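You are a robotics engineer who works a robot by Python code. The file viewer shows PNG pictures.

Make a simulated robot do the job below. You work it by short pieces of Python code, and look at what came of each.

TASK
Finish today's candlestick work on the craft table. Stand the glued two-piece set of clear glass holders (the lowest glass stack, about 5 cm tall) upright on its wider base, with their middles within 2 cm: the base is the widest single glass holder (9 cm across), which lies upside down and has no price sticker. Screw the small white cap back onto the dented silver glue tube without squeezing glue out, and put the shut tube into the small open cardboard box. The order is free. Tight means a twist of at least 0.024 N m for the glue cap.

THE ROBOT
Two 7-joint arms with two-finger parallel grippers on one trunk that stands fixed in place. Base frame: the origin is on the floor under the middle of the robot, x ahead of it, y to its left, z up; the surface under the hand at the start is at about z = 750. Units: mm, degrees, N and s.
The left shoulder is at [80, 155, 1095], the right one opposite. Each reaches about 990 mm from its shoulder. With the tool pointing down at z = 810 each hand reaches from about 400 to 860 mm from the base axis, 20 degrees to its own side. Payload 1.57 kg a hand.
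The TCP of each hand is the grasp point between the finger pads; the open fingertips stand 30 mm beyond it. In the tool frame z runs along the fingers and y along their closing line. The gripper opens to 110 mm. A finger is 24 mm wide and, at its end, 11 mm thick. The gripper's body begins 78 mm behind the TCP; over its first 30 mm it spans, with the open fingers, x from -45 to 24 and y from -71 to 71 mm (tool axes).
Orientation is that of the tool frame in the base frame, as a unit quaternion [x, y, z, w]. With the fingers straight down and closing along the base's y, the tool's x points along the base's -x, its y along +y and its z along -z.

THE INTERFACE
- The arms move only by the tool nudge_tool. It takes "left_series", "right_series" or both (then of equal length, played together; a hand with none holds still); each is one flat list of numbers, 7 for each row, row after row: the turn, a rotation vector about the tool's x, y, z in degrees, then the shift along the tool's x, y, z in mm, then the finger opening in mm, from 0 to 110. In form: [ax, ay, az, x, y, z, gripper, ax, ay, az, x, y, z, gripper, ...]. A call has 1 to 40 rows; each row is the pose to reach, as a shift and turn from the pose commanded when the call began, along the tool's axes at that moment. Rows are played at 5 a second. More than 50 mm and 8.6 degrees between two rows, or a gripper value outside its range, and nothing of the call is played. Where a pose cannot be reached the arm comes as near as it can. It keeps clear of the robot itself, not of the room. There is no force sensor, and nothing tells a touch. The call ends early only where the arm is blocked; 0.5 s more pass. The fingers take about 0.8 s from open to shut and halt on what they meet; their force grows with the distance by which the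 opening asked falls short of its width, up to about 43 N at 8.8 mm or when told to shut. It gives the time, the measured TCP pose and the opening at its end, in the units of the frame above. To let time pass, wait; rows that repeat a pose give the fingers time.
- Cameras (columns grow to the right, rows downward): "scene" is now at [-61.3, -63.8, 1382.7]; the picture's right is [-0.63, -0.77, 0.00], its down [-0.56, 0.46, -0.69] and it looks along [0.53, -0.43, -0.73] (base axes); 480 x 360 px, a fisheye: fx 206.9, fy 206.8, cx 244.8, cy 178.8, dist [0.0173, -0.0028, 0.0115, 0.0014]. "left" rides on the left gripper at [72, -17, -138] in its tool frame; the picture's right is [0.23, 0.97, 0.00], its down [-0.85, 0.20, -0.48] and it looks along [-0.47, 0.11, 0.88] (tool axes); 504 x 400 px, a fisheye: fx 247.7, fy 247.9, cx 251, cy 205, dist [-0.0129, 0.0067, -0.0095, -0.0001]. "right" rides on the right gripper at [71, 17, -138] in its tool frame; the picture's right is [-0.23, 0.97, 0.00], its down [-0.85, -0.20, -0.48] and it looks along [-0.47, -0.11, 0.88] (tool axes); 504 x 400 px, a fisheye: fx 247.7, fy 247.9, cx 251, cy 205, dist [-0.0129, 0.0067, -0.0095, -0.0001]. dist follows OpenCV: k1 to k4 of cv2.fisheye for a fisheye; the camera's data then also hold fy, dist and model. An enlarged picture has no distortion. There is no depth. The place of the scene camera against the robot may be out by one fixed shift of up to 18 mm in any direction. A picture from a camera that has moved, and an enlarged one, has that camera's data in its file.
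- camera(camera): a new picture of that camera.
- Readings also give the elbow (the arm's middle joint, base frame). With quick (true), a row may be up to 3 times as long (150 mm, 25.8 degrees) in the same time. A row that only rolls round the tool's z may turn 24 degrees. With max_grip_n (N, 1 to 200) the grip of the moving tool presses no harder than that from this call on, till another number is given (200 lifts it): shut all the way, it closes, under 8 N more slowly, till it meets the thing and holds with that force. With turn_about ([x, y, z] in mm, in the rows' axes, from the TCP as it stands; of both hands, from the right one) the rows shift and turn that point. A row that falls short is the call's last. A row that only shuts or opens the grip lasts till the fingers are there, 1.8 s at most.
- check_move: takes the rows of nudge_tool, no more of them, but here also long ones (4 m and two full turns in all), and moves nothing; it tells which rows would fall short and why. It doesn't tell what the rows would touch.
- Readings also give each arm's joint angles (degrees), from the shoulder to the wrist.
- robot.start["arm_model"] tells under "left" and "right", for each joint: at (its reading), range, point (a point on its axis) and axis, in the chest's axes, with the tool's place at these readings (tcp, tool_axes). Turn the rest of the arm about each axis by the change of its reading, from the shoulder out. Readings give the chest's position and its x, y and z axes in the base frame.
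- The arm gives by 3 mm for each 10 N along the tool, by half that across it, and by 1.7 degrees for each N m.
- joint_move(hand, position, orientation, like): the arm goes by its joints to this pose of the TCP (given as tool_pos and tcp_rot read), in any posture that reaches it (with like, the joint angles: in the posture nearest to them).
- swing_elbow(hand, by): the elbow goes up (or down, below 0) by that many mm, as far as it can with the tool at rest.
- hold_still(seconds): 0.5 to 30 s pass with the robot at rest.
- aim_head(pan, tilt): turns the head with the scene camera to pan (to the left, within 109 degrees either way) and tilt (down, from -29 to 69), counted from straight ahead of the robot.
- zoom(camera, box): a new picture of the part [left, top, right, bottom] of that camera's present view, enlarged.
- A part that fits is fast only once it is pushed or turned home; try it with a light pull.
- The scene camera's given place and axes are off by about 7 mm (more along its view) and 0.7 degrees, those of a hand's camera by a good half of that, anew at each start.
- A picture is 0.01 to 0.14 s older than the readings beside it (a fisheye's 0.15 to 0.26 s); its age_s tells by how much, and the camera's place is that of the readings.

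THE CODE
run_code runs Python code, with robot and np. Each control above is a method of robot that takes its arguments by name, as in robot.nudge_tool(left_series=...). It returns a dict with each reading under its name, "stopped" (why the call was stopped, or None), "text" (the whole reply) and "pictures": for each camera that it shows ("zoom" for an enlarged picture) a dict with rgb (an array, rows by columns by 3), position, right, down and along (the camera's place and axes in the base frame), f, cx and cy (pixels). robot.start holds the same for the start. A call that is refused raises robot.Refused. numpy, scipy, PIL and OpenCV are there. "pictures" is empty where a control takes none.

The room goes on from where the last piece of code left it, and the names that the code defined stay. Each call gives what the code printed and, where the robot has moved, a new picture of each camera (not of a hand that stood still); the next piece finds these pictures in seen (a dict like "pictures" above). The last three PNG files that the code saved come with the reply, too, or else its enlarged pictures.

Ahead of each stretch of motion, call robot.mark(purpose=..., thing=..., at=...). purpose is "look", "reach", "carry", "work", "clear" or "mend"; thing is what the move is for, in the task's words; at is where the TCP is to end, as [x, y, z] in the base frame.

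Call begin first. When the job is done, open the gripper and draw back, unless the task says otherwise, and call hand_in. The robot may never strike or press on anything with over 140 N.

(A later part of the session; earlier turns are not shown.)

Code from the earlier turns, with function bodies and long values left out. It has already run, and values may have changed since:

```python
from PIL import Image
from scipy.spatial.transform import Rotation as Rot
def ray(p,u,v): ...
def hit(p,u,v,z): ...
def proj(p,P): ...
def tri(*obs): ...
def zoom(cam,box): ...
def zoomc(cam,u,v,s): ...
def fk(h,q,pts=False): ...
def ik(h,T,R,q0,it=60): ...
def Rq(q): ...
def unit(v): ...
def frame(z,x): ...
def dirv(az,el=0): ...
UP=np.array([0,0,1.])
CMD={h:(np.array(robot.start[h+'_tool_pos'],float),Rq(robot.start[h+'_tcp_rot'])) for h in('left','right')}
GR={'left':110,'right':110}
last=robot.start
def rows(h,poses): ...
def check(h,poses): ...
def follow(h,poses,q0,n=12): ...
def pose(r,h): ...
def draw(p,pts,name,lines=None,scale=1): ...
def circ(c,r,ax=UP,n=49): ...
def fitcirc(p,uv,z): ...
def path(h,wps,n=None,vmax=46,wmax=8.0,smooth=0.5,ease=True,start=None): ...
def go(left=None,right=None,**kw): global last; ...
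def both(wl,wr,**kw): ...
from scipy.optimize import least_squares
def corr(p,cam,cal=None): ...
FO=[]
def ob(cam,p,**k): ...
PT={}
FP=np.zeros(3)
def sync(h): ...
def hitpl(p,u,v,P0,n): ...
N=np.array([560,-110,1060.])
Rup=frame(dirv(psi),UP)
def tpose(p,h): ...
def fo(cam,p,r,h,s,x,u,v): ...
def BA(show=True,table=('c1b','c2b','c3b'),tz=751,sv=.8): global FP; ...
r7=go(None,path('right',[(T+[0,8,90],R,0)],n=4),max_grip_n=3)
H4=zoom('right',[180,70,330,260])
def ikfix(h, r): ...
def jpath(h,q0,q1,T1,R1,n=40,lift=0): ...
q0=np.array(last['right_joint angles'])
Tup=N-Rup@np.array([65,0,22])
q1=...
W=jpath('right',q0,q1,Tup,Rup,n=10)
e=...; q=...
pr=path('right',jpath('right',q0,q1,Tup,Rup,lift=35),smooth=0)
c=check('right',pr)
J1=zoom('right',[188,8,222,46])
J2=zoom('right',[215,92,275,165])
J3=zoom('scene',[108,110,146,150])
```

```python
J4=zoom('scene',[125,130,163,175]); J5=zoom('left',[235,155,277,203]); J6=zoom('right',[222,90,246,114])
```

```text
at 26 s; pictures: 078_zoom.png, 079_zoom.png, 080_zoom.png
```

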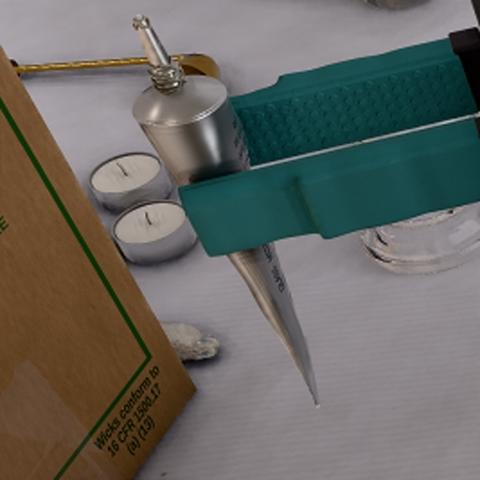

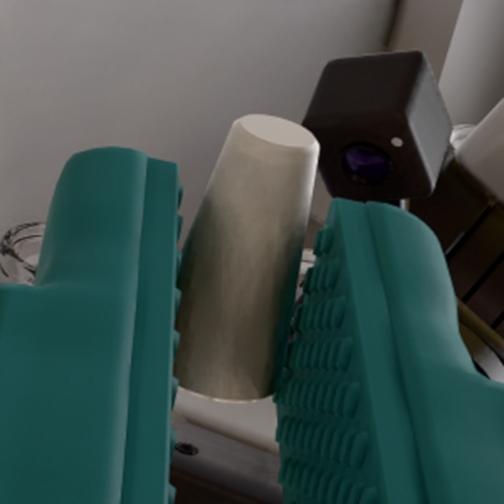

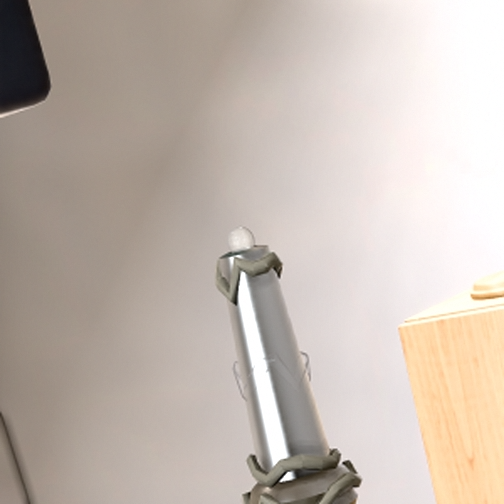

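```python
ob('right',J1,cT1=(186,76),cR1=(289,429)); ob('left',J5,cT1=(276,132)); ob('scene',J3,cT1=(97,76),nT1=(350,258),nS1=(389,335))
ob('left',J5,cR1=(224,369))
ob('right',J2,nT1=(173,76),nS1=(250,388)); ob('scene',J4,nT1=(140,20),nS1=(180,101))
FO.append(('scene',J3,tpose(J5,'left'),13.9,1,12,126,102)); FO.append(('scene',J4,tpose(J1,'right'),37.6,-1,12,179,186))
FO.append(('right',J1,tpose(J5,'left'),13.9,1,12,133,168)); FO.append(('right',J1,tpose(J5,'left'),13.9,-1,12,302,138)); FO.append(('right',J1,tpose(J5,'left'),13.9,-1,-12,378,450))
fo('right',H4,r7,'right',-1,12,179,296); fo('right',H4,r7,'right',1,12,303,267)
BA(tz=750,sv=.6)
TL,RL=tpose(J5,'left');TR,RR=tpose(J1,'right')
for n in('cT1','cR1'):print(n,RL.T@(PT[n]-TL))
for n in('nT1','nS1'):print(n,RR.T@(PT[n]-TR))
cs=corr(J4,'scene');cr=corr(J2,'right')
def axis2(*v):
    n=[np.cross(ray(p,*a),ray(p,*b)) for p,a,b in v]; n=np.array([unit(x) for x in n]); d=np.linalg.svd(n)[2][-1]; return d*np.sign(d[2])
print('tube axis',axis2((cs,(140,20),(317,403)),(cr,(173,76),(250,388))),axis2((cs,(140,20),(180,101)),(cr,(173,76),(250,388))))
print('cap axis',unit(PT['cT1']-PT['cR1']),RL[:,0],RR[:,0])
```

```text
left [-1.148 -0.628 -5.696 -0.404 -0.311  0.46 ] [0.577 0.623 0.832 0.18  0.17  0.127]
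right [-1.592  0.228 -2.018 -0.315 -0.337  0.639] [0.635 0.59  0.489 0.174 0.172 0.12 ]
scene [-7.667  8.657  8.303 -0.131 -0.367  0.204] [5.078 3.598 1.396 0.255 0.336 0.152]
fp [-0.857  1.009  0.146] table 749.3110406411089 0.8640936355519635 cost 65.08734631673022
c1 [ 319.3 -418.5  829.3] [0.7 0.8 1.4]
c1b [ 319.5 -418.3  749.2] [0.8 0.8 1.1]
c2 [ 411.7 -520.3  829.8] [0.8 1.2 1.7]
c2b [ 412.  -520.1  749.3] [1.1 1.6 1.1]
c3 [ 157.6 -566.8  829. ] [1.  1.1 1.9]
c3b [ 156.5 -568.1  749.3] [1.4 1.4 1.1]
c4 [ 251.3 -668.7  827.9] [1.1 1.5 2.1]
cR1 [ 559.3  -71.5 1106.1] [0.6 1.6 0.7]
cT1 [ 559.7  -68.6 1132.8] [0.5 0.9 0.6]
capN [ 494.7 -294.4  753.5] [0.6 0.5 0.9]
capW [ 514.7 -310.   756.7] [0.6 0.5 0.9]
flam [ 484.7 -255.8  775.9] [0.7 0.5 1.7]
nS1 [ 559.4 -109.1 1023. ] [0.6 0.8 0.6]
nT1 [ 559.9 -109.1 1054.3] [0.6 0.8 0.5]
stripe [ 395.9 -250.5  753.4] [0.6 0.5 1.4]
stripe2 [ 464.4 -257.1  769.3] [0.6 0.5 1.9]
tailL [ 373.4 -257.4  748.5] [0.6 0.5 1.4]
tailR [ 378.1 -214.7  748.5] [0.7 0.6 1.6]
tip [ 528.2 -252.3  766.8] [0.7 0.5 1.2]
left [ 415.5 -248.  1003.2] [ 0.554  0.339 -0.8   -0.031 -0.032  0.042]
left [ 424.  -261.6  909.1] [-0.402 -0.496 -0.151  0.057 -0.055 -0.   ]
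left [ 427.2 -261.   932.6] [-0.353  0.184  0.162 -0.031 -0.026 -0.011]
left [ 437.   -86.3 1265.4] [-0.287 -0.315  0.442 -0.015  0.004  0.03 ]
left [ 561.4   97.9 1187.3] [-0.008 -0.154  0.067  0.028 -0.015  0.022]
right [  18.6 -581.7 1225.7] [ 0.153 -0.201 -0.014  0.075  0.051 -0.01 ]
right [ 347.8 -417.2 1198. ] [-0.158  0.465  0.01  -0.143 -0.004 -0.198]
right [ 506.2 -266.1 1021.2] [-0.623 -0.716 -0.368  0.148 -0.06  -0.105]
right [ 534.7 -266.8 1063.6] [ 0.034 -0.088  0.086 -0.001 -0.002  0.016]
big [(1, ('left', 'tailR'), array([-1.2,  1.8])), (69, 'finger', array([0.3, 2.4])), (70, 'finger', array([-1.3,  2.1])), (79, 'finger', array([0.6, 1.8])), (83, 'finger', array([-4.3, -1.1])), (84, 'finger', array([ 4.3, -1.4])), (88, 'finger', array([1.8, 0.2])), (89, 'finger', array([ 1.8, -0.2])), (90, 'finger', array([ 1. , -2.8]))]
cT1 [17.553  0.51  27.313]
cR1 [-9.144  1.127 30.258]
nT1 [61.759  1.387 21.529]
nS1 [30.448  0.924 21.403]
tube axis [ 0.012 -0.03   0.999] [ 0.016 -0.007  1.   ]
cap axis [0.014 0.109 0.994] [ 0.001 -0.002  1.   ] [ 0.001 -0.003  1.   ]
at 26 s; pictures: none, as the robot has not moved
```

```python
from scipy.spatial import ConvexHull
def hulld(uv,pts):
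    h=ConvexHull(uv); return np.array([np.max(h.equations[:,:2]@p+h.equations[:,2]) for p in np.array(pts,float)])
def curved(uv,pts):
    out=[]
    for p in np.array(pts,float):
        a=uv[:-1];b=uv[1:];t=np.clip(((p-a)*(b-a)).sum(1)/((b-a)**2).sum(1),0,1); out.append(np.min(np.linalg.norm(a+(b-a)*t[:,None]-p,axis=1)))
    return np.array(out)
def cone(x):
    a=unit([x[3],x[4],1]); return x[:3],a,circ(x[:3],x[5],a,97),circ(x[:3]+a*x[7],x[6],a,97)
def fitcone(views,x0,fix=None,shift=1.0):
    def res(x):
        c,a,C1_,C2_=cone(x); out=[]
        for i,(p,sil,rim,topf) in enumerate(views):
            o=x[8+2*i:10+2*i]; s=p['f']/np.linalg.norm(c-p['position'])
            u1=proj(p,C1_)+o*s;u2=proj(p,C2_)+o*s
            if sil: out+=list(hulld(np.r_[u1,u2],sil)/1.5)
            if rim: out+=list(curved(u1,rim)/1.5)
            if topf: out+=list(curved(u2,topf)/1.5)
            out+=list(o/(shift*(0.4 if np.linalg.norm(c-p['position'])<400 else 0.8)))
        if fix is not None: out+=list((x[5:8]-fix)/0.1)
        return np.array(out)
    s=least_squares(res,np.r_[x0,np.zeros(2*len(views))],diff_step=None,x_scale=np.r_[[1,1,1,.03,.03,1,1,1],np.ones(2*len(views))]); sd=np.sqrt(np.diag(np.linalg.pinv(s.jac.T@s.jac)))
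    print(s.x,'sd',sd[:8],'cost',s.cost); return s.x
V=[(corr(J1,'right'),[(141,90),(160,200),(191,350),(233,65),(290,218),(356,395),(190,52),(235,458),(300,450),(350,420)],[(285,396),(240,416)],None),
   (corr(J5,'left'),[(233,125),(208,195),(183,258),(319,148),(305,235),(262,114),(228,402),(190,394),(262,399)],None,[(280,148),(250,135)]),
   (corr(J3,'scene'),[(83,79),(97,70),(94,108),(113,73),(140,111),(170,150),(166,158)],None,[(98,82)])]
xc=fitcone(V,np.r_[559.3,-69,1106,0,0,7.3,4.2,26])
c,a,C1_,C2_=cone(xc); print(RL.T@(c-TL),RL.T@a)
for i,v in enumerate(V): draw(v[0],[c],f'v{i}.png',[C1_,C2_])
```

```text
[ 559.462  -70.217 1106.837    0.002    0.054    7.455    4.149   25.907
   -0.121    0.198   -0.179   -0.118   -0.711    0.367] sd [0.258 0.382 0.226 0.005 0.009 0.091 0.058 0.112] cost 17.39509062325462
[-8.446  0.882 28.953] [ 0.998 -0.006 -0.056]
at 26 s; pictures: v0.png, v1.png, v2.png
```

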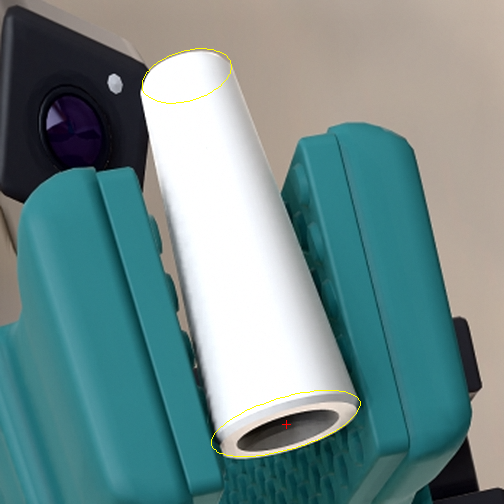

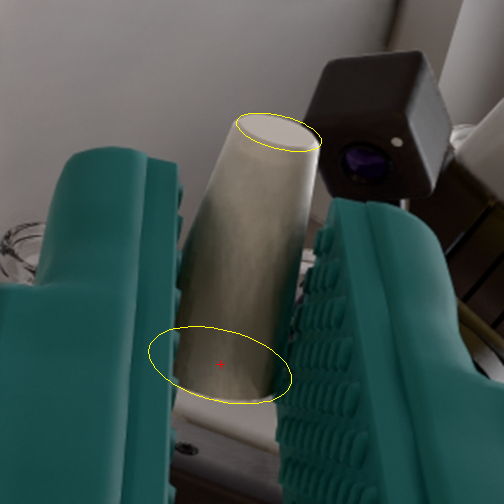

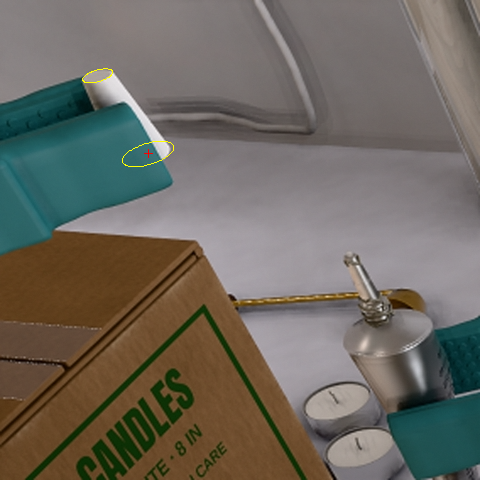

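```python
def align(a,b):
    v=np.cross(unit(a),unit(b)); s=np.linalg.norm(v); return Rot.from_rotvec(v/max(s,1e-12)*np.arctan2(s,unit(a)@unit(b))).as_matrix()
def moved(h,c,c2,dR=np.eye(3)):
    T,R=CMD[h]; return np.array(c2)+dR@(T-np.array(c)),dR@R
tax=unit([0.013,-0.012,1]); cR=np.array([559.4,-69.8,1106.8])
dR=align(a,tax)
Ta,Ra=moved('left',cR,PT['nT1']+tax*22,dR); Tb,_=moved('left',cR,PT['nT1']+tax*6,dR)
robot.mark(purpose='carry',thing='small white cap onto the glue tube',at=[float(v) for v in Tb-tax*27])
r9=go(path('left',[(Ta,Ra,0),(Tb,Ra,0)],n=5,smooth=0.15),None)
K1=zoom('right',[205,45,260,125]); K2=zoom('left',[228,155,282,245]); K3=zoom('scene',[118,118,148,150])
```

```text
rows 5 t 27.6 stopped None
left [ 557.8  -78.  1070.3] err [-0.785  2.996  1.419] [-0.122 -0.022  0.09 ] gap 13.9 q [27.1, 41.9, 32.7, 117.3, 77.5, 58.1, 28.2] elbow [339.6, 307.4, 1343.6]
at 28 s; pictures: scene, left, 082_zoom.png, 083_zoom.png, 084_zoom.png
```

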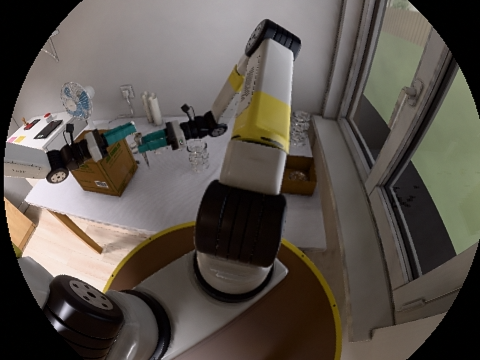

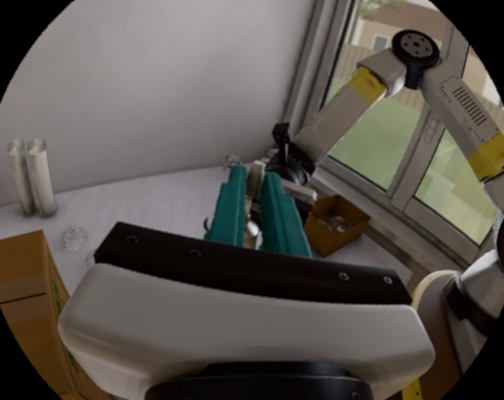

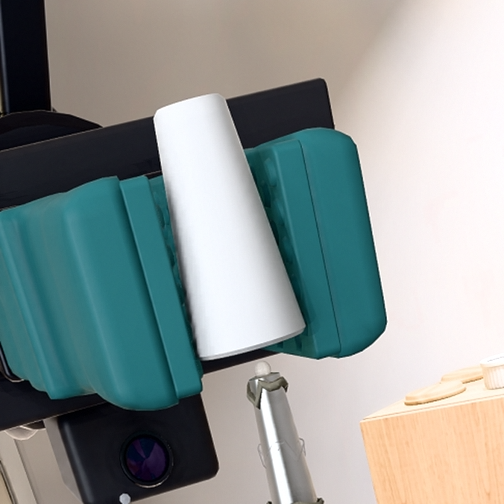

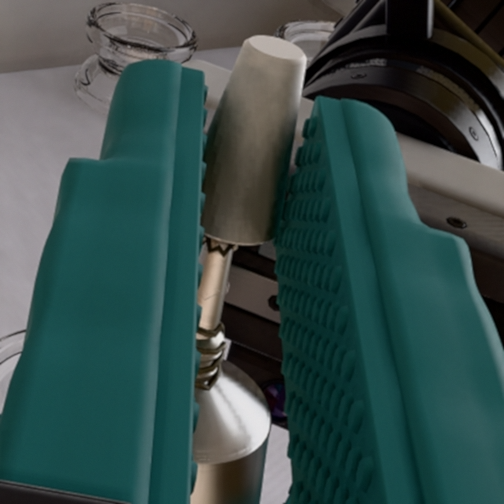

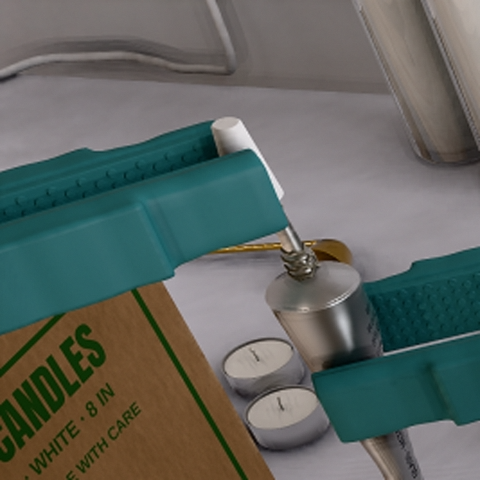

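```python
kr,kl,ks=corr(K1,'right'),corr(K2,'left'),corr(K3,'scene')
V=[(kr,[(153,114),(172,230),(197,352),(226,98),(262,208),(304,322),(190,97),(252,348)],None,None),
   (kl,[(245,43),(222,105),(305,62),(293,140),(268,35),(238,245),(212,240),(262,243)],None,[(278,60)]),
   (ks,[(213,126),(227,117),(219,150),(241,121),(262,156),(283,193)],None,[(228,131)])]
xc2=fitcone(V,np.r_[560,-109,1060,0,0,7.45,4.15,25.9],fix=xc[5:8],shift=0.5)
c2,a2,C1_,C2_=cone(xc2)
tipP=PT['nT1']; shP=PT['nS1']
print('cap rim',c2,'axis',a2,'tip',tipP)
for i,v in enumerate(V): draw(v[0],[c2,tipP,shP,c2+a2*25.9],f'v{i}.png',[C1_,C2_,circ(shP,14.6,tax),np.array([shP-tax*30,shP+tax*75])])
print(tpose(K2,'left')[0]-CMD['left'][0], K1['position']-J1['position'])
```

```text
[ 559.749 -106.149 1058.555   -0.001   -0.073    7.383    4.144   25.901
   -0.154   -0.134   -0.205    0.028    0.331    0.273] sd [0.213 0.383 0.159 0.009 0.015 0.083 0.063 0.082] cost 12.945543671334097
cap rim [ 559.749 -106.149 1058.555] axis [-0.001 -0.073  0.997] tip [ 559.893 -109.131 1054.293]
[-0.662  4.034  0.898] [ 0.  -0.2  0. ]
at 28 s; pictures: v0.png, v1.png, v2.png
```

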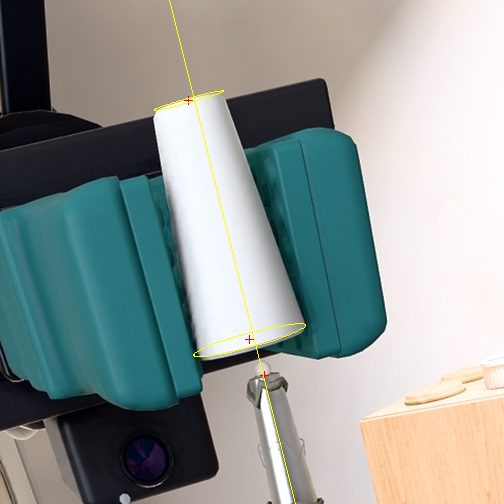

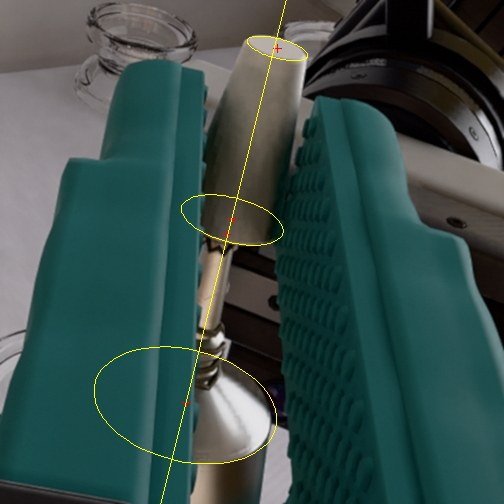

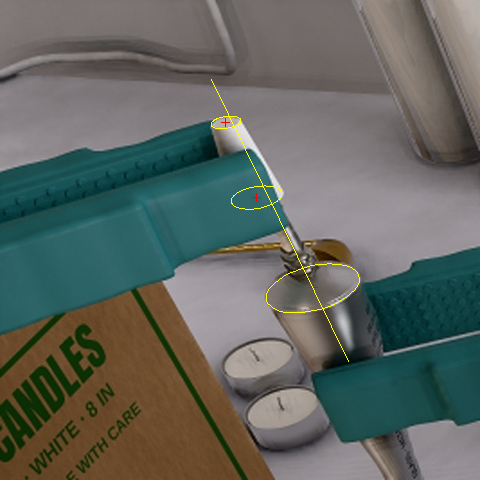

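```python
c2=np.array([559.4,-106.4,1058.7]); dR=align([0.003,-0.052,1],tax)
Ta,Ra=moved('left',c2,tipP+tax*4,dR); Tb,_=moved('left',c2,tipP-tax*9,dR)
r10=go([(Ta,Ra,0),((Ta*2+Tb)/3,Ra,0),((Ta+Tb*2)/3,Ra,0),(Tb,Ra,0)],None)
K4=zoom('right',[212,72,272,152]); K5=zoom('left',[228,155,282,245]); K6=zoom('scene',[122,122,150,150])
kr,kl,ks=corr(K4,'right'),corr(K5,'left'),corr(K6,'scene')
for i,p in enumerate((kr,kl,ks)): draw(p,[tipP,shP],f'v{i}.png',[circ(shP,14.6,tax),np.array([shP-tax*30,shP+tax*75])])
print(tpose(K5,'left')[0]-CMD['left'][0], K4['position']-J1['position'])
```

```text
rows 4 t 28.7 stopped None
left [ 559.5  -81.7 1057.8] err [0.458 1.532 3.34 ] [-0.04  -0.001  0.08 ] gap 13.9 q [27.0, 45.2, 32.7, 116.7, 78.2, 58.7, 26.1] elbow [358.0, 309.1, 1323.5]
[0.636 2.482 2.182] [ 0.1 -0.2  0. ]
at 29 s; pictures: scene, left, v0.png, v1.png, v2.png
```

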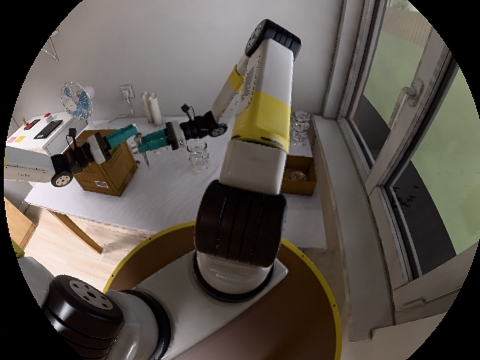

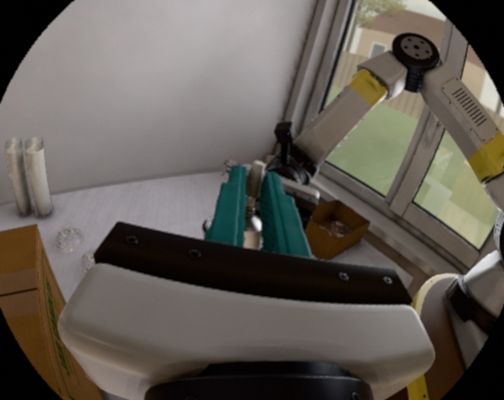

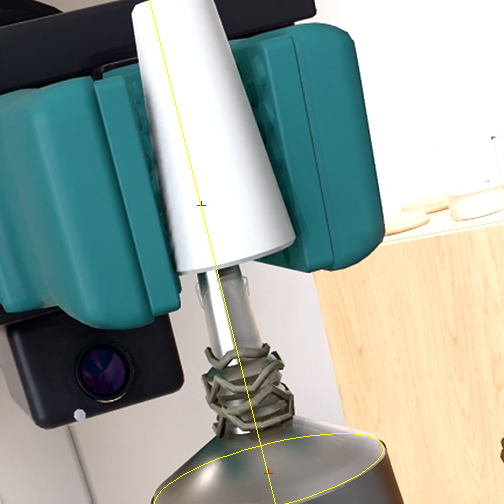

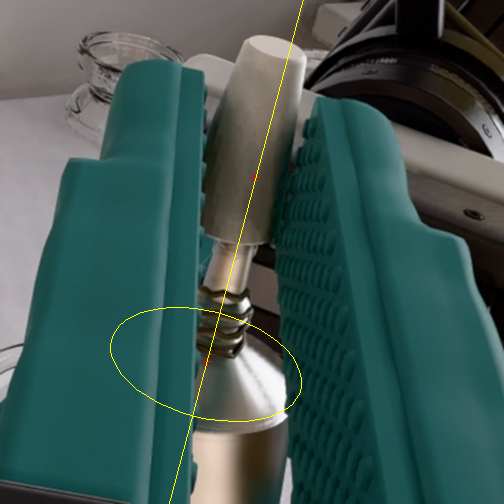

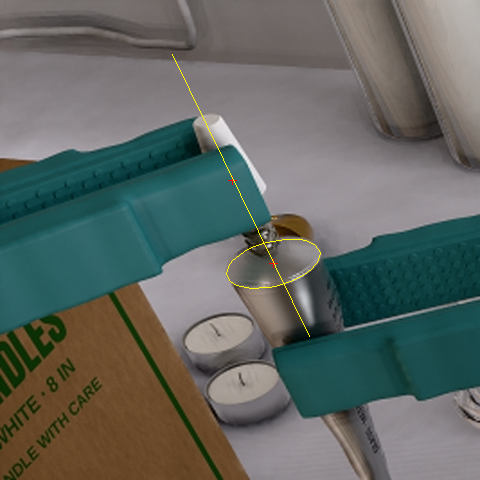

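```python
T,R=CMD['left']; Tn=T+[-1.7,0.5,-5.5]
r11=go([((T+Tn)/2+[-0.8,0.2,0],R,0),(Tn,R,0)],None)
def look3(a=[212,72,272,152],b=[228,155,282,245],c=[122,122,150,150]):
    P=[corr(zoom('right',a),'right'),corr(zoom('left',b),'left'),corr(zoom('scene',c),'scene')]
    for i,p in enumerate(P): draw(p,[tipP,shP],f'v{i}.png',[circ(shP,14.6,tax),np.array([shP-tax*30,shP+tax*75])])
    print(tpose(zoom('left',b),'left')[0]-CMD['left'][0]); return P
P=look3()
```

```text
rows 2 t 29.4 stopped None
left [ 557.5  -81.8 1053. ] err [0.158 0.932 4.04 ] [ 0.021 -0.056  0.139] gap 13.9 q [27.2, 45.6, 32.5, 117.1, 78.3, 58.6, 25.2] elbow [361.3, 314.2, 1322.6]
[1.149 3.259 3.108]
at 29 s; pictures: scene, left, v0.png, v1.png, v2.png
```

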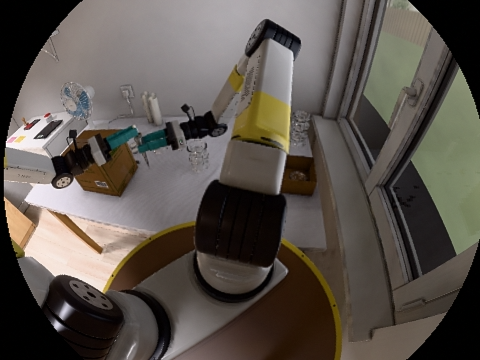

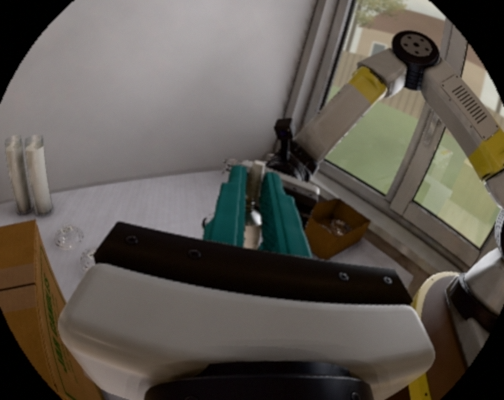

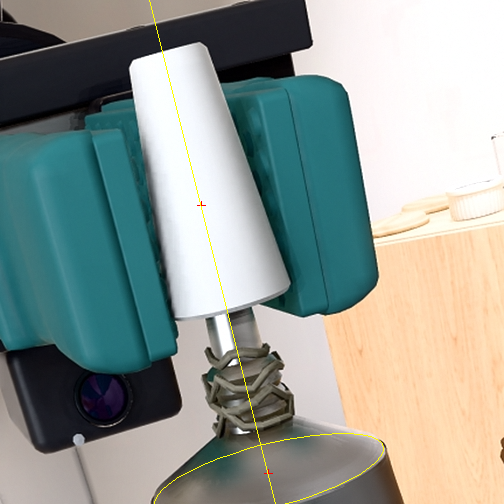

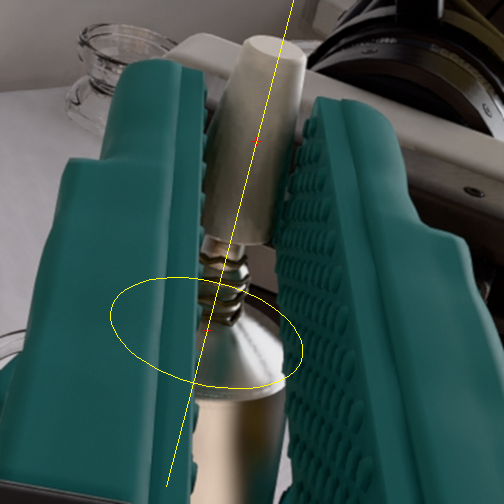

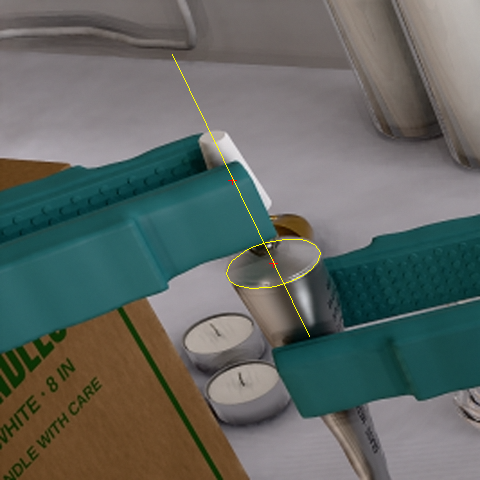

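```python
T,R=CMD['left']; Tn=T-tax*8.5+[-0.2,0,0]
r12=go([((T+Tn)/2,R,0),(Tn,R,0)],None)
P=look3()
```

```text
rows 2 t 30.1 stopped None
left [ 556.3  -82.8 1042.7] err [-0.731 -0.17   2.238] [-0.038 -0.004  0.309] gap 13.9 q [27.0, 46.9, 32.2, 117.0, 78.2, 58.4, 24.1] elbow [363.7, 314.1, 1318.3]
[0.021 0.635 2.317]
at 30 s; pictures: scene, left, v0.png, v1.png, v2.png
```

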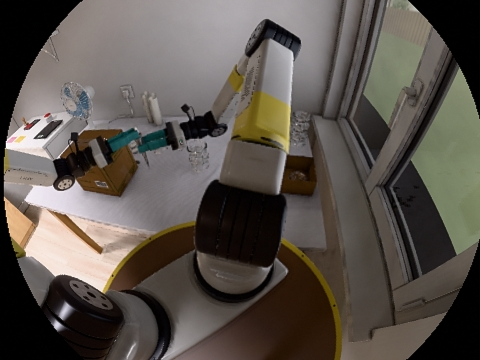

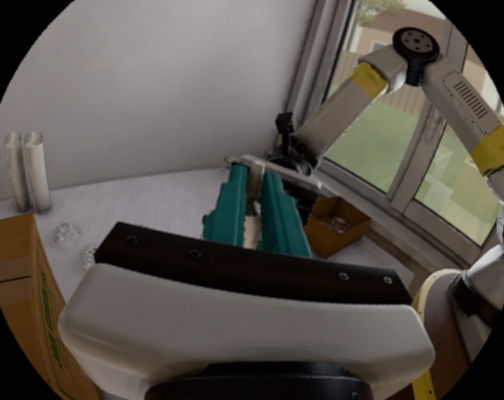

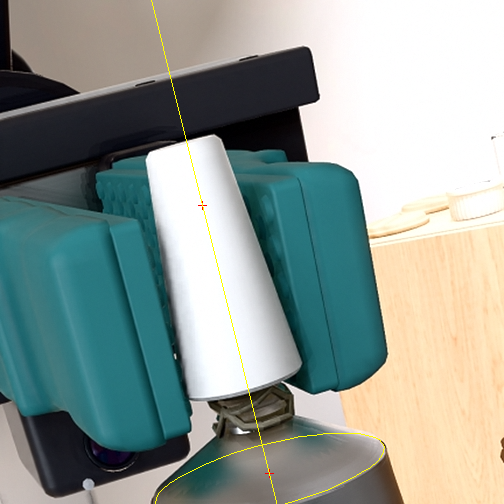

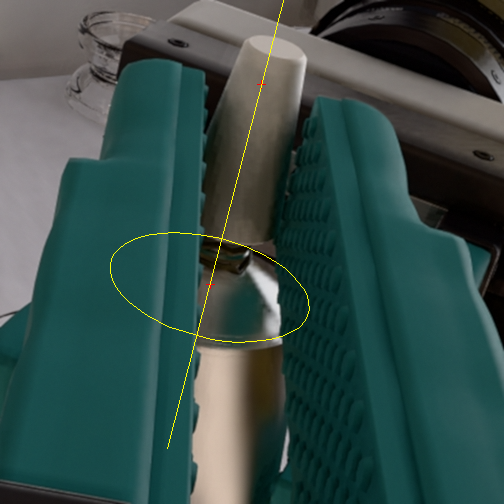

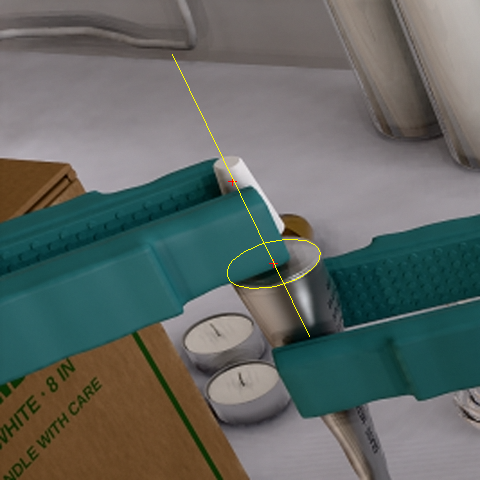

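```python
T,R=CMD['left']; rim=T+R@np.array([-8.4,0.3,28.5]); print(rim, tipP-tax*21)
Rco0=frame(-tax,dirv(-85)); rv=Rot.from_matrix(R.T@Rco0).as_rotvec()
W=[]
for s in np.linspace(0,1,31)[1:]:
    Rs=Rot.from_rotvec(tax*np.radians(38)*s).as_matrix()@R@Rot.from_rotvec(rv*s).as_matrix()
    W.append((rim+tax*3*np.sin(np.pi*s)-Rs@(np.array([-8.4,0.3,28.5])*(1-s)+np.array([0,0,32])*s),Rs,32))
pl=[(T,R,32)]+path('left',W,smooth=0,start=(T,R,32))
Te,Re,_=pl[-1]
roll=[(Te,Re@Rot.from_rotvec([0,0,a_],degrees=True).as_matrix(),32) for a_ in(80,160,240,320)]
c=check('left',pl+roll)
q=np.array(last['left_joint angles'])
for T_,R_,g in pl: q,e=ik('left',T_,R_,q)
print(q,e,len(pl))
```

```text
[ 559.013 -110.823 1031.287] [ 559.62  -108.879 1033.297]
every row is in reach
[-43.823  34.294 -17.805  87.013   1.791  65.407 160.715] 0.000854478546225985 15
at 30 s; pictures: scene
```

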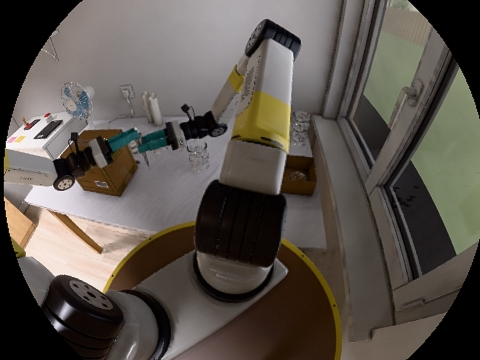

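```python
robot.mark(purpose='reach',thing='small white cap, from above to screw it',at=[float(v) for v in Te])
r13=go(pl,None)
P=look3(a=[190,60,290,160],b=[200,150,310,260],c=[115,112,160,157])
```

```text
rows 15 t 33.9 stopped None
left [ 560.  -109.9 1065.1] err [0.571 1.306 1.818] [0.192 0.121 0.336] gap 31.7 q [-43.8, 33.5, -17.7, 87.3, 1.3, 65.9, 161.4] elbow [266.8, 41.9, 1420.8]
[0.63  2.415 2.739]
at 34 s; pictures: scene, right, left, v0.png, v1.png, v2.png
```

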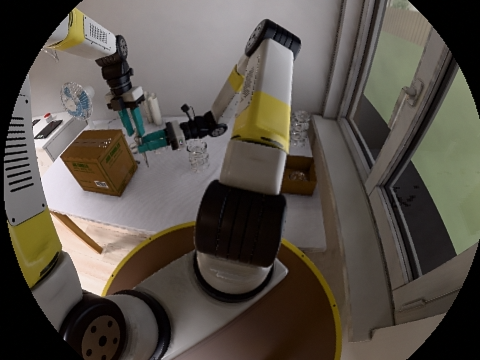

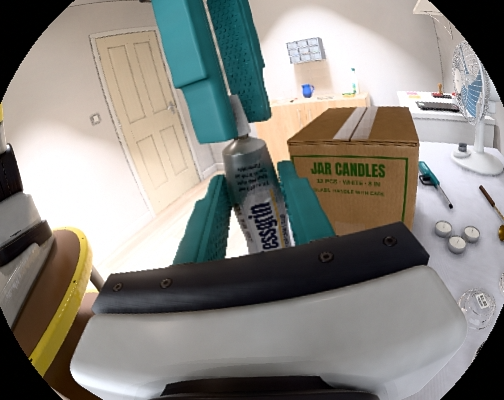

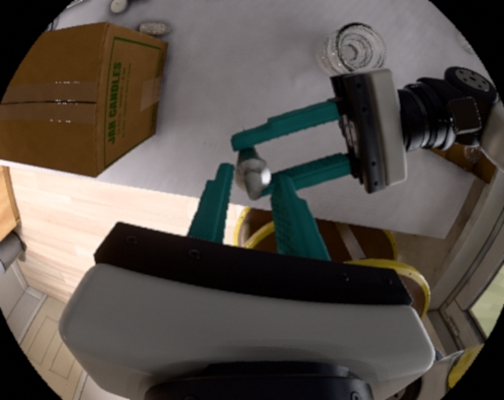

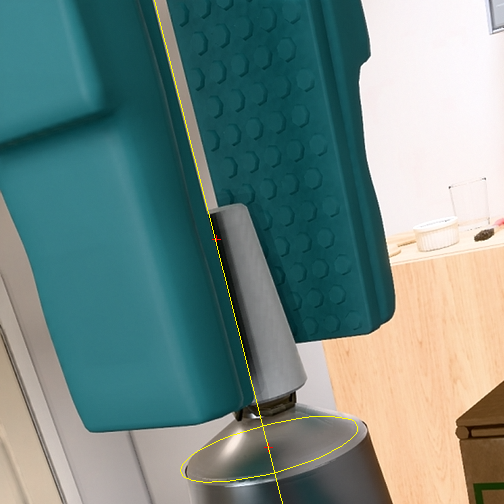

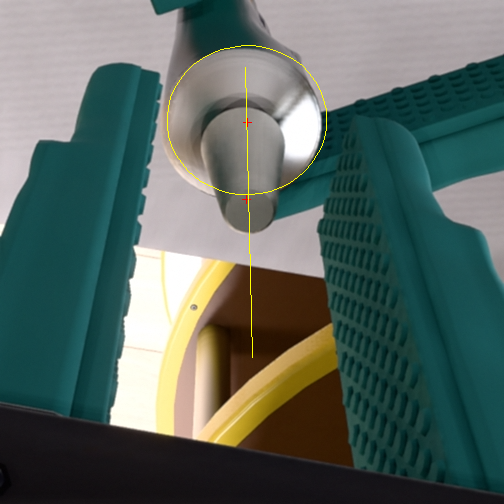

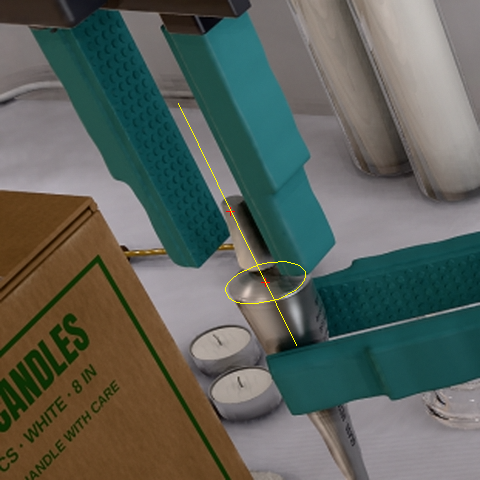

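```python
kr,kl,ks=P
Kraw=zoom('left',[200,150,310,260]); TL,RL=tpose(Kraw,'left')
def fingers(T,R,g):
    L=[]
    for s in(-1,1):
        y=s*(g/2+FP[1]); w=12+FP[0]
        L.append(np.array([T+R@np.array(c) for c in[(w,y,-10),(w,y,30),(-w,y,30),(-w,y,-10)]]))
    return L
for i,p in enumerate(P): draw(p,[],f'v{i}.png',fingers(TL,RL,31.7)+[np.array([TL-RL[:,2]*10,TL+RL[:,2]*60])])
for n,(u,v),z in(('shoulder',(244,124),1023),('rim',(243,147),1031.5),('top',(249,211),1057.4)):
    X=hit(kl,u,v,z); print(n,X,RL.T@(X-TL))
print(RL.T@(tipP-TL),RL.T@(shP-TL))
print('top',tri((kl,249,211),(kr,222,208),(ks,234,200)))
```

```text
shoulder [ 559.495 -108.459 1023.   ] [ 0.254  0.19  43.025]
rim [ 559.023 -107.9   1031.5  ] [-0.651  0.146 34.541]
top [ 559.368 -109.174 1057.4  ] [-0.021  0.767  8.623]
[ 0.373  0.356 11.722] [ 0.608  0.68  43.034]
top (array([ 560.671, -110.99 , 1058.396]), [1.6, 0.9, 1.3])
at 34 s; pictures: v0.png, v1.png, v2.png
```

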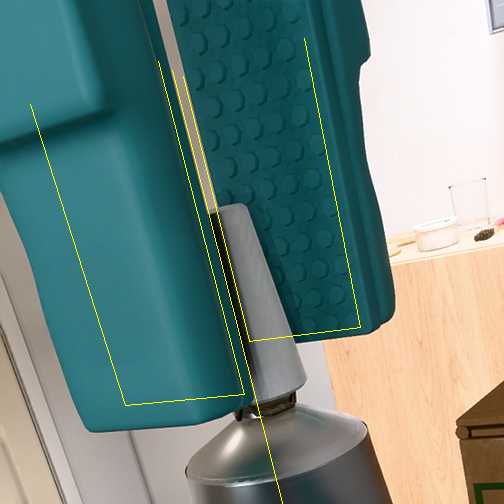

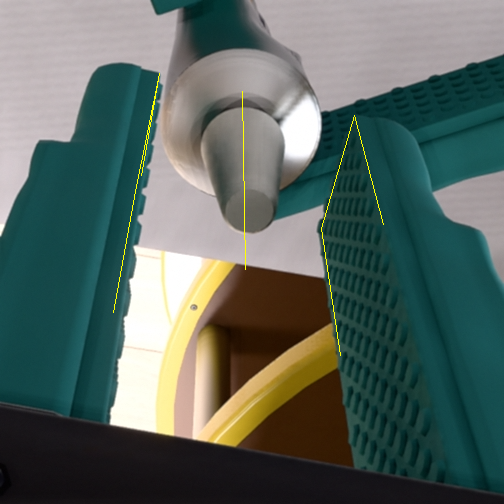

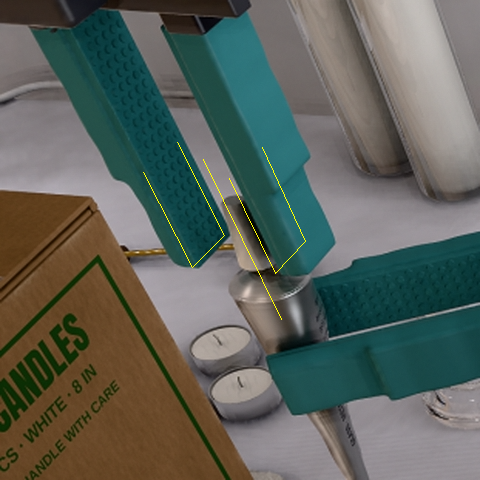

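```python
M0=zoom('right',[222,112,262,152]); Image.fromarray(M0['rgb']).save('m0.png')
T,R=CMD['left']; T=T+R@np.array([0,0.2,1.5])
def rollrows(T,R,a,dz,g=0,step=23.5):
    n=int(np.ceil(abs(a)/step)); return [(T+R[:,2]*dz*k/n,R@Rot.from_rotvec([0,0,a*k/n],degrees=True).as_matrix(),g) for k in range(1,n+1)]
robot.mark(purpose='work',thing='screw the small white cap onto the glue tube',at=[float(v) for v in T+R[:,2]*2])
r14=go([(T,R,31.9),(T,R,0)],None,max_grip_n=5)
M1=zoom('right',[222,112,262,152]); Image.fromarray(M1['rgb']).save('m1.png')
M1l=zoom('left',[225,155,285,215]); Image.fromarray(M1l['rgb']).save('m1l.png')
```

```text
rows 2 t 37.4 stopped None
left [ 560.1 -110.9 1064.9] err [0.837 0.425 3.117] [0.04  0.062 0.231] gap 14.3 q [-43.8, 33.7, -17.7, 87.4, 1.3, 65.6, 161.3] elbow [266.4, 39.9, 1422.3]
at 37 s; pictures: scene, left, m0.png, m1.png, m1l.png
```

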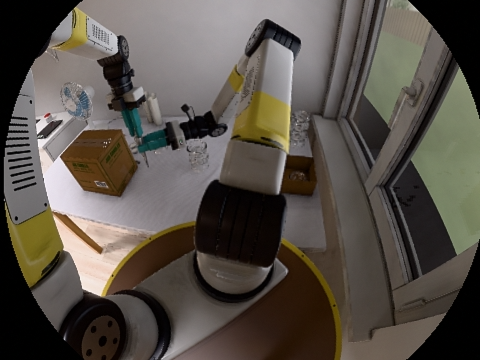

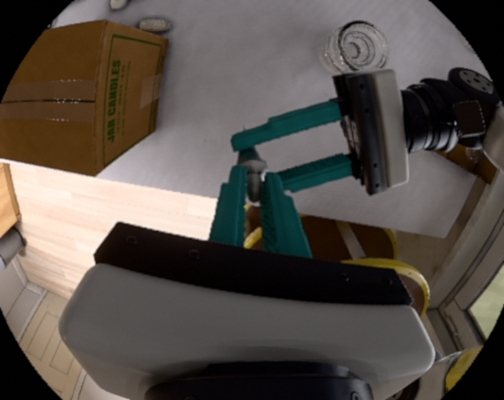

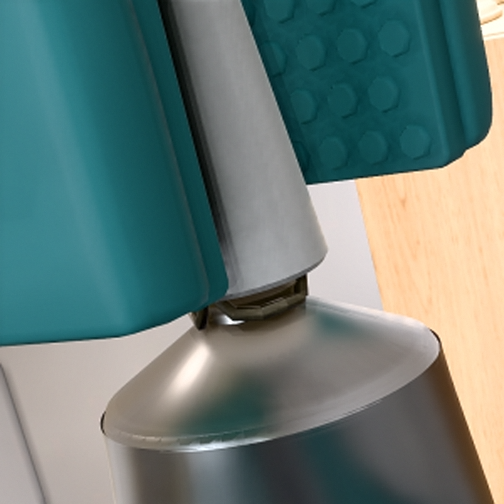

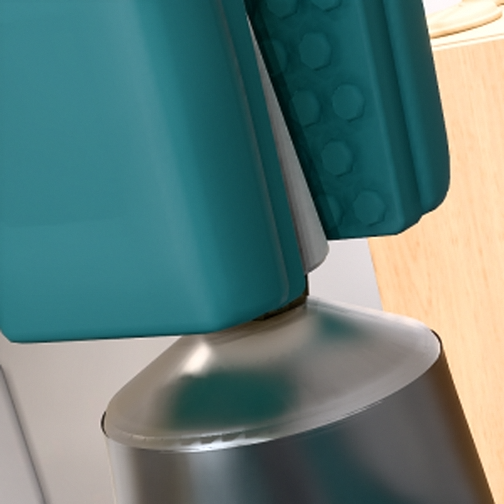

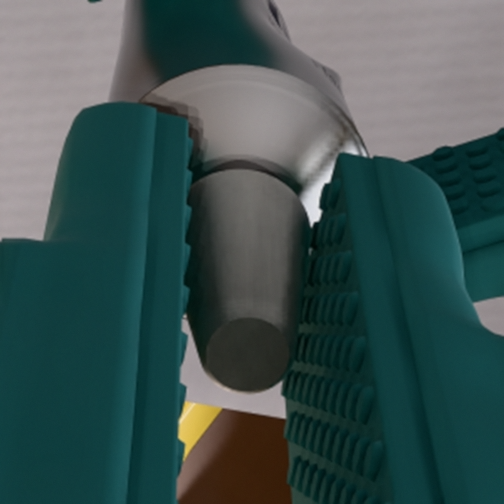

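```python
T,R=CMD['left']
pl=rollrows(T,R,232,1.9)
try:
    r15=go(pl,None)
except robot.Refused as e:
    print('refused',e)
M2=zoom('right',[222,112,262,152]); M2b=zoom('right',[190,70,320,260]); M2l=zoom('left',[225,155,285,215])
```

```text
rows 10 t 39.9 stopped None
left [ 560.3 -112.  1062.9] err [ 1.062 -0.698  3.017] [ 0.197  0.162 -0.005] gap 14.3 q [-9.7, 36.7, 33.8, 87.4, -28.4, 70.7, -47.9] elbow [334.2, 136.6, 1396.0]
at 40 s; pictures: scene, right, left, 118_zoom.png, 119_zoom.png, 120_zoom.png
```

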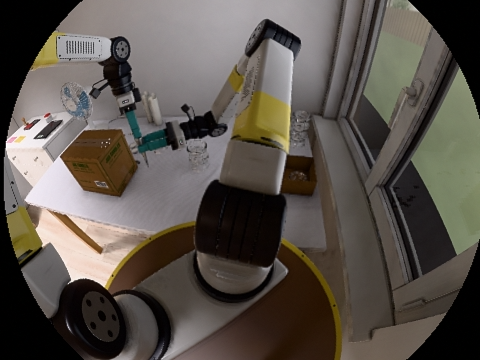

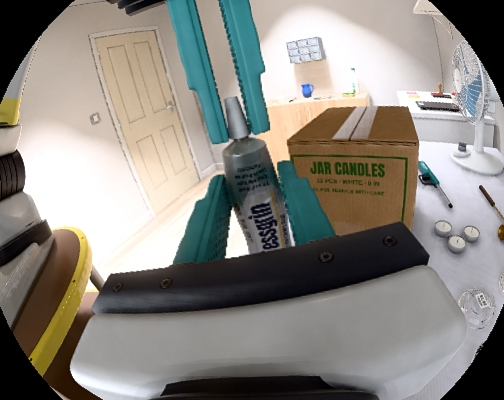

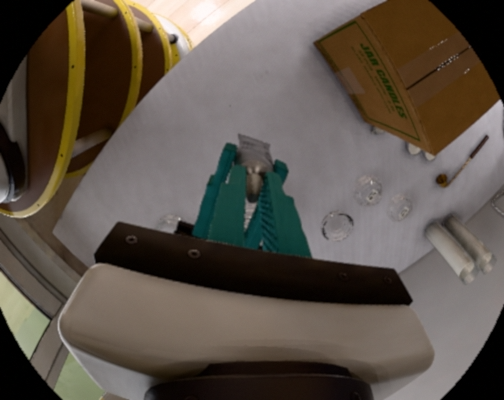

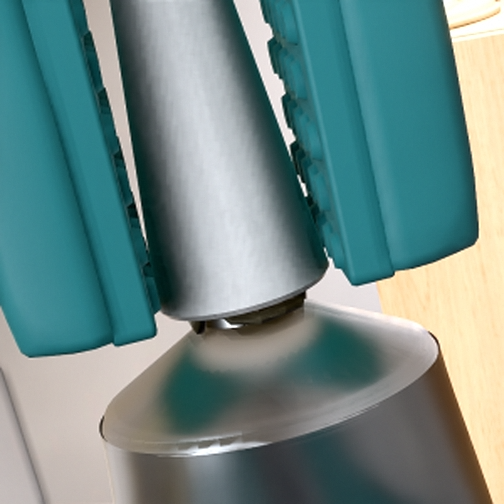

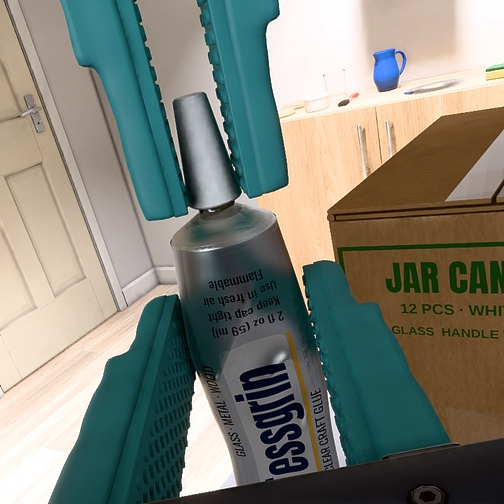

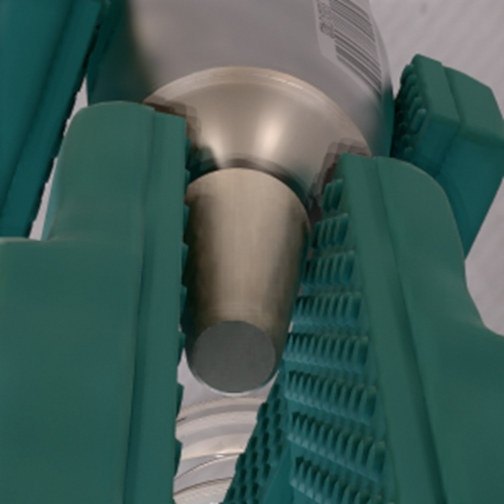

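```python
T,R=CMD['left']
pl=rollrows(T,R,118,0.6)
c=check('left',pl)
if 'every row' in c['text']:
    r16=go(pl,None)
    M3=zoom('right',[222,112,262,152]); M3b=zoom('right',[190,70,320,260]); M3l=zoom('left',[225,155,285,215])
```

```text
every row is in reach
rows 6 t 41.7 stopped None
left [ 559.2 -111.1 1062.9] err [-0.03   0.195  3.617] [0.04  0.34  0.281] gap 14.3 q [4.1, 46.5, 59.7, 87.4, -45.6, 79.6, -153.6] elbow [379.1, 184.6, 1350.1]
at 42 s; pictures: scene, left, 124_zoom.png, 125_zoom.png, 126_zoom.png
```

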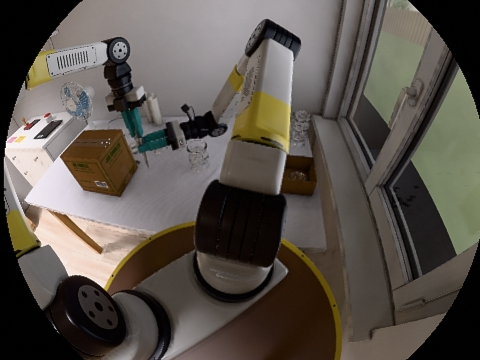

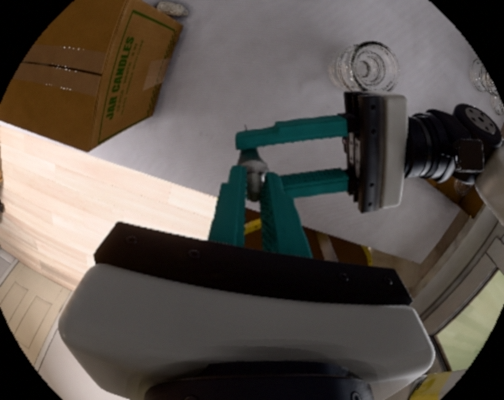

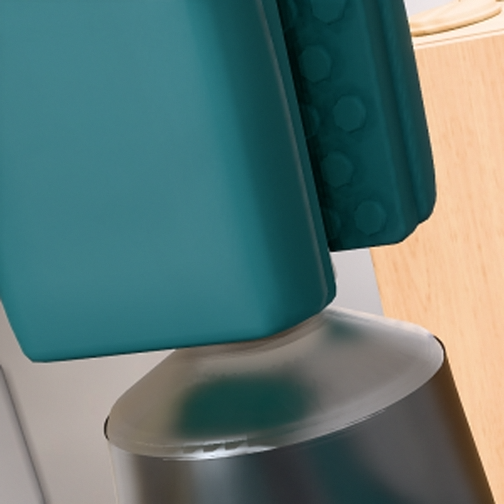

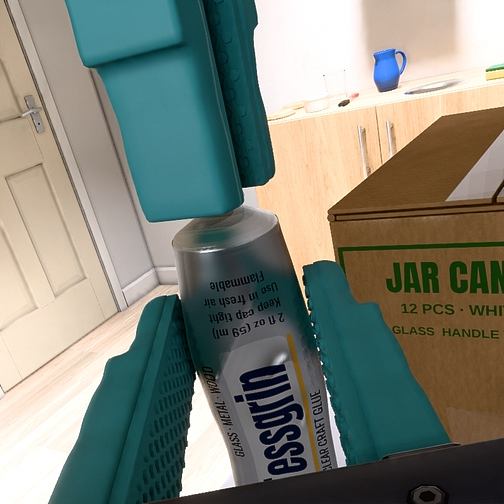

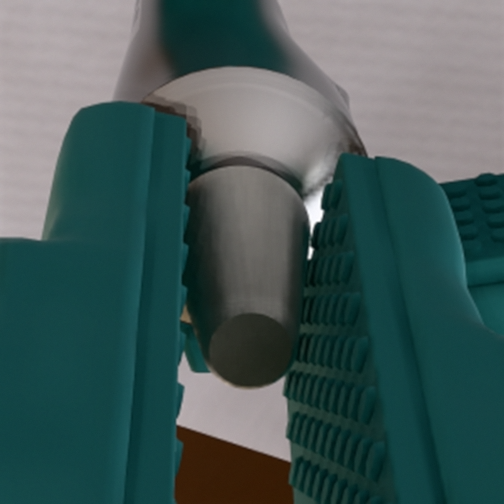

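```python
T,R=CMD['left']
r17=go([(T,R,32)],None)
M4=zoom('right',[222,112,262,152])
def crop(p,b,s=3): return Image.fromarray(p['rgb']).crop(b).resize(((b[2]-b[0])*s,(b[3]-b[1])*s),Image.BICUBIC)
def side(ps,b,name,s=3):
    ims=[crop(p,b,s) for p in ps]; W=Image.new('RGB',(sum(i.width for i in ims),ims[0].height)); x=0
    for i in ims: W.paste(i,(x,0)); x+=i.width
    W.save(name)
side([M0,M2,M4],(220,220,360,360),'cmp.png')
Image.fromarray(M4['rgb']).save('m4.png')
```

```text
rows 1 t 42.4 stopped None
left [ 558.8 -110.9 1063.1] err [-0.43   0.395  3.817] [0.003 0.232 0.172] gap 31.7 q [4.1, 46.4, 59.7, 87.4, -45.5, 79.6, -153.6] elbow [379.1, 184.6, 1350.1]
at 42 s; pictures: scene, right, left, cmp.png, m4.png
```

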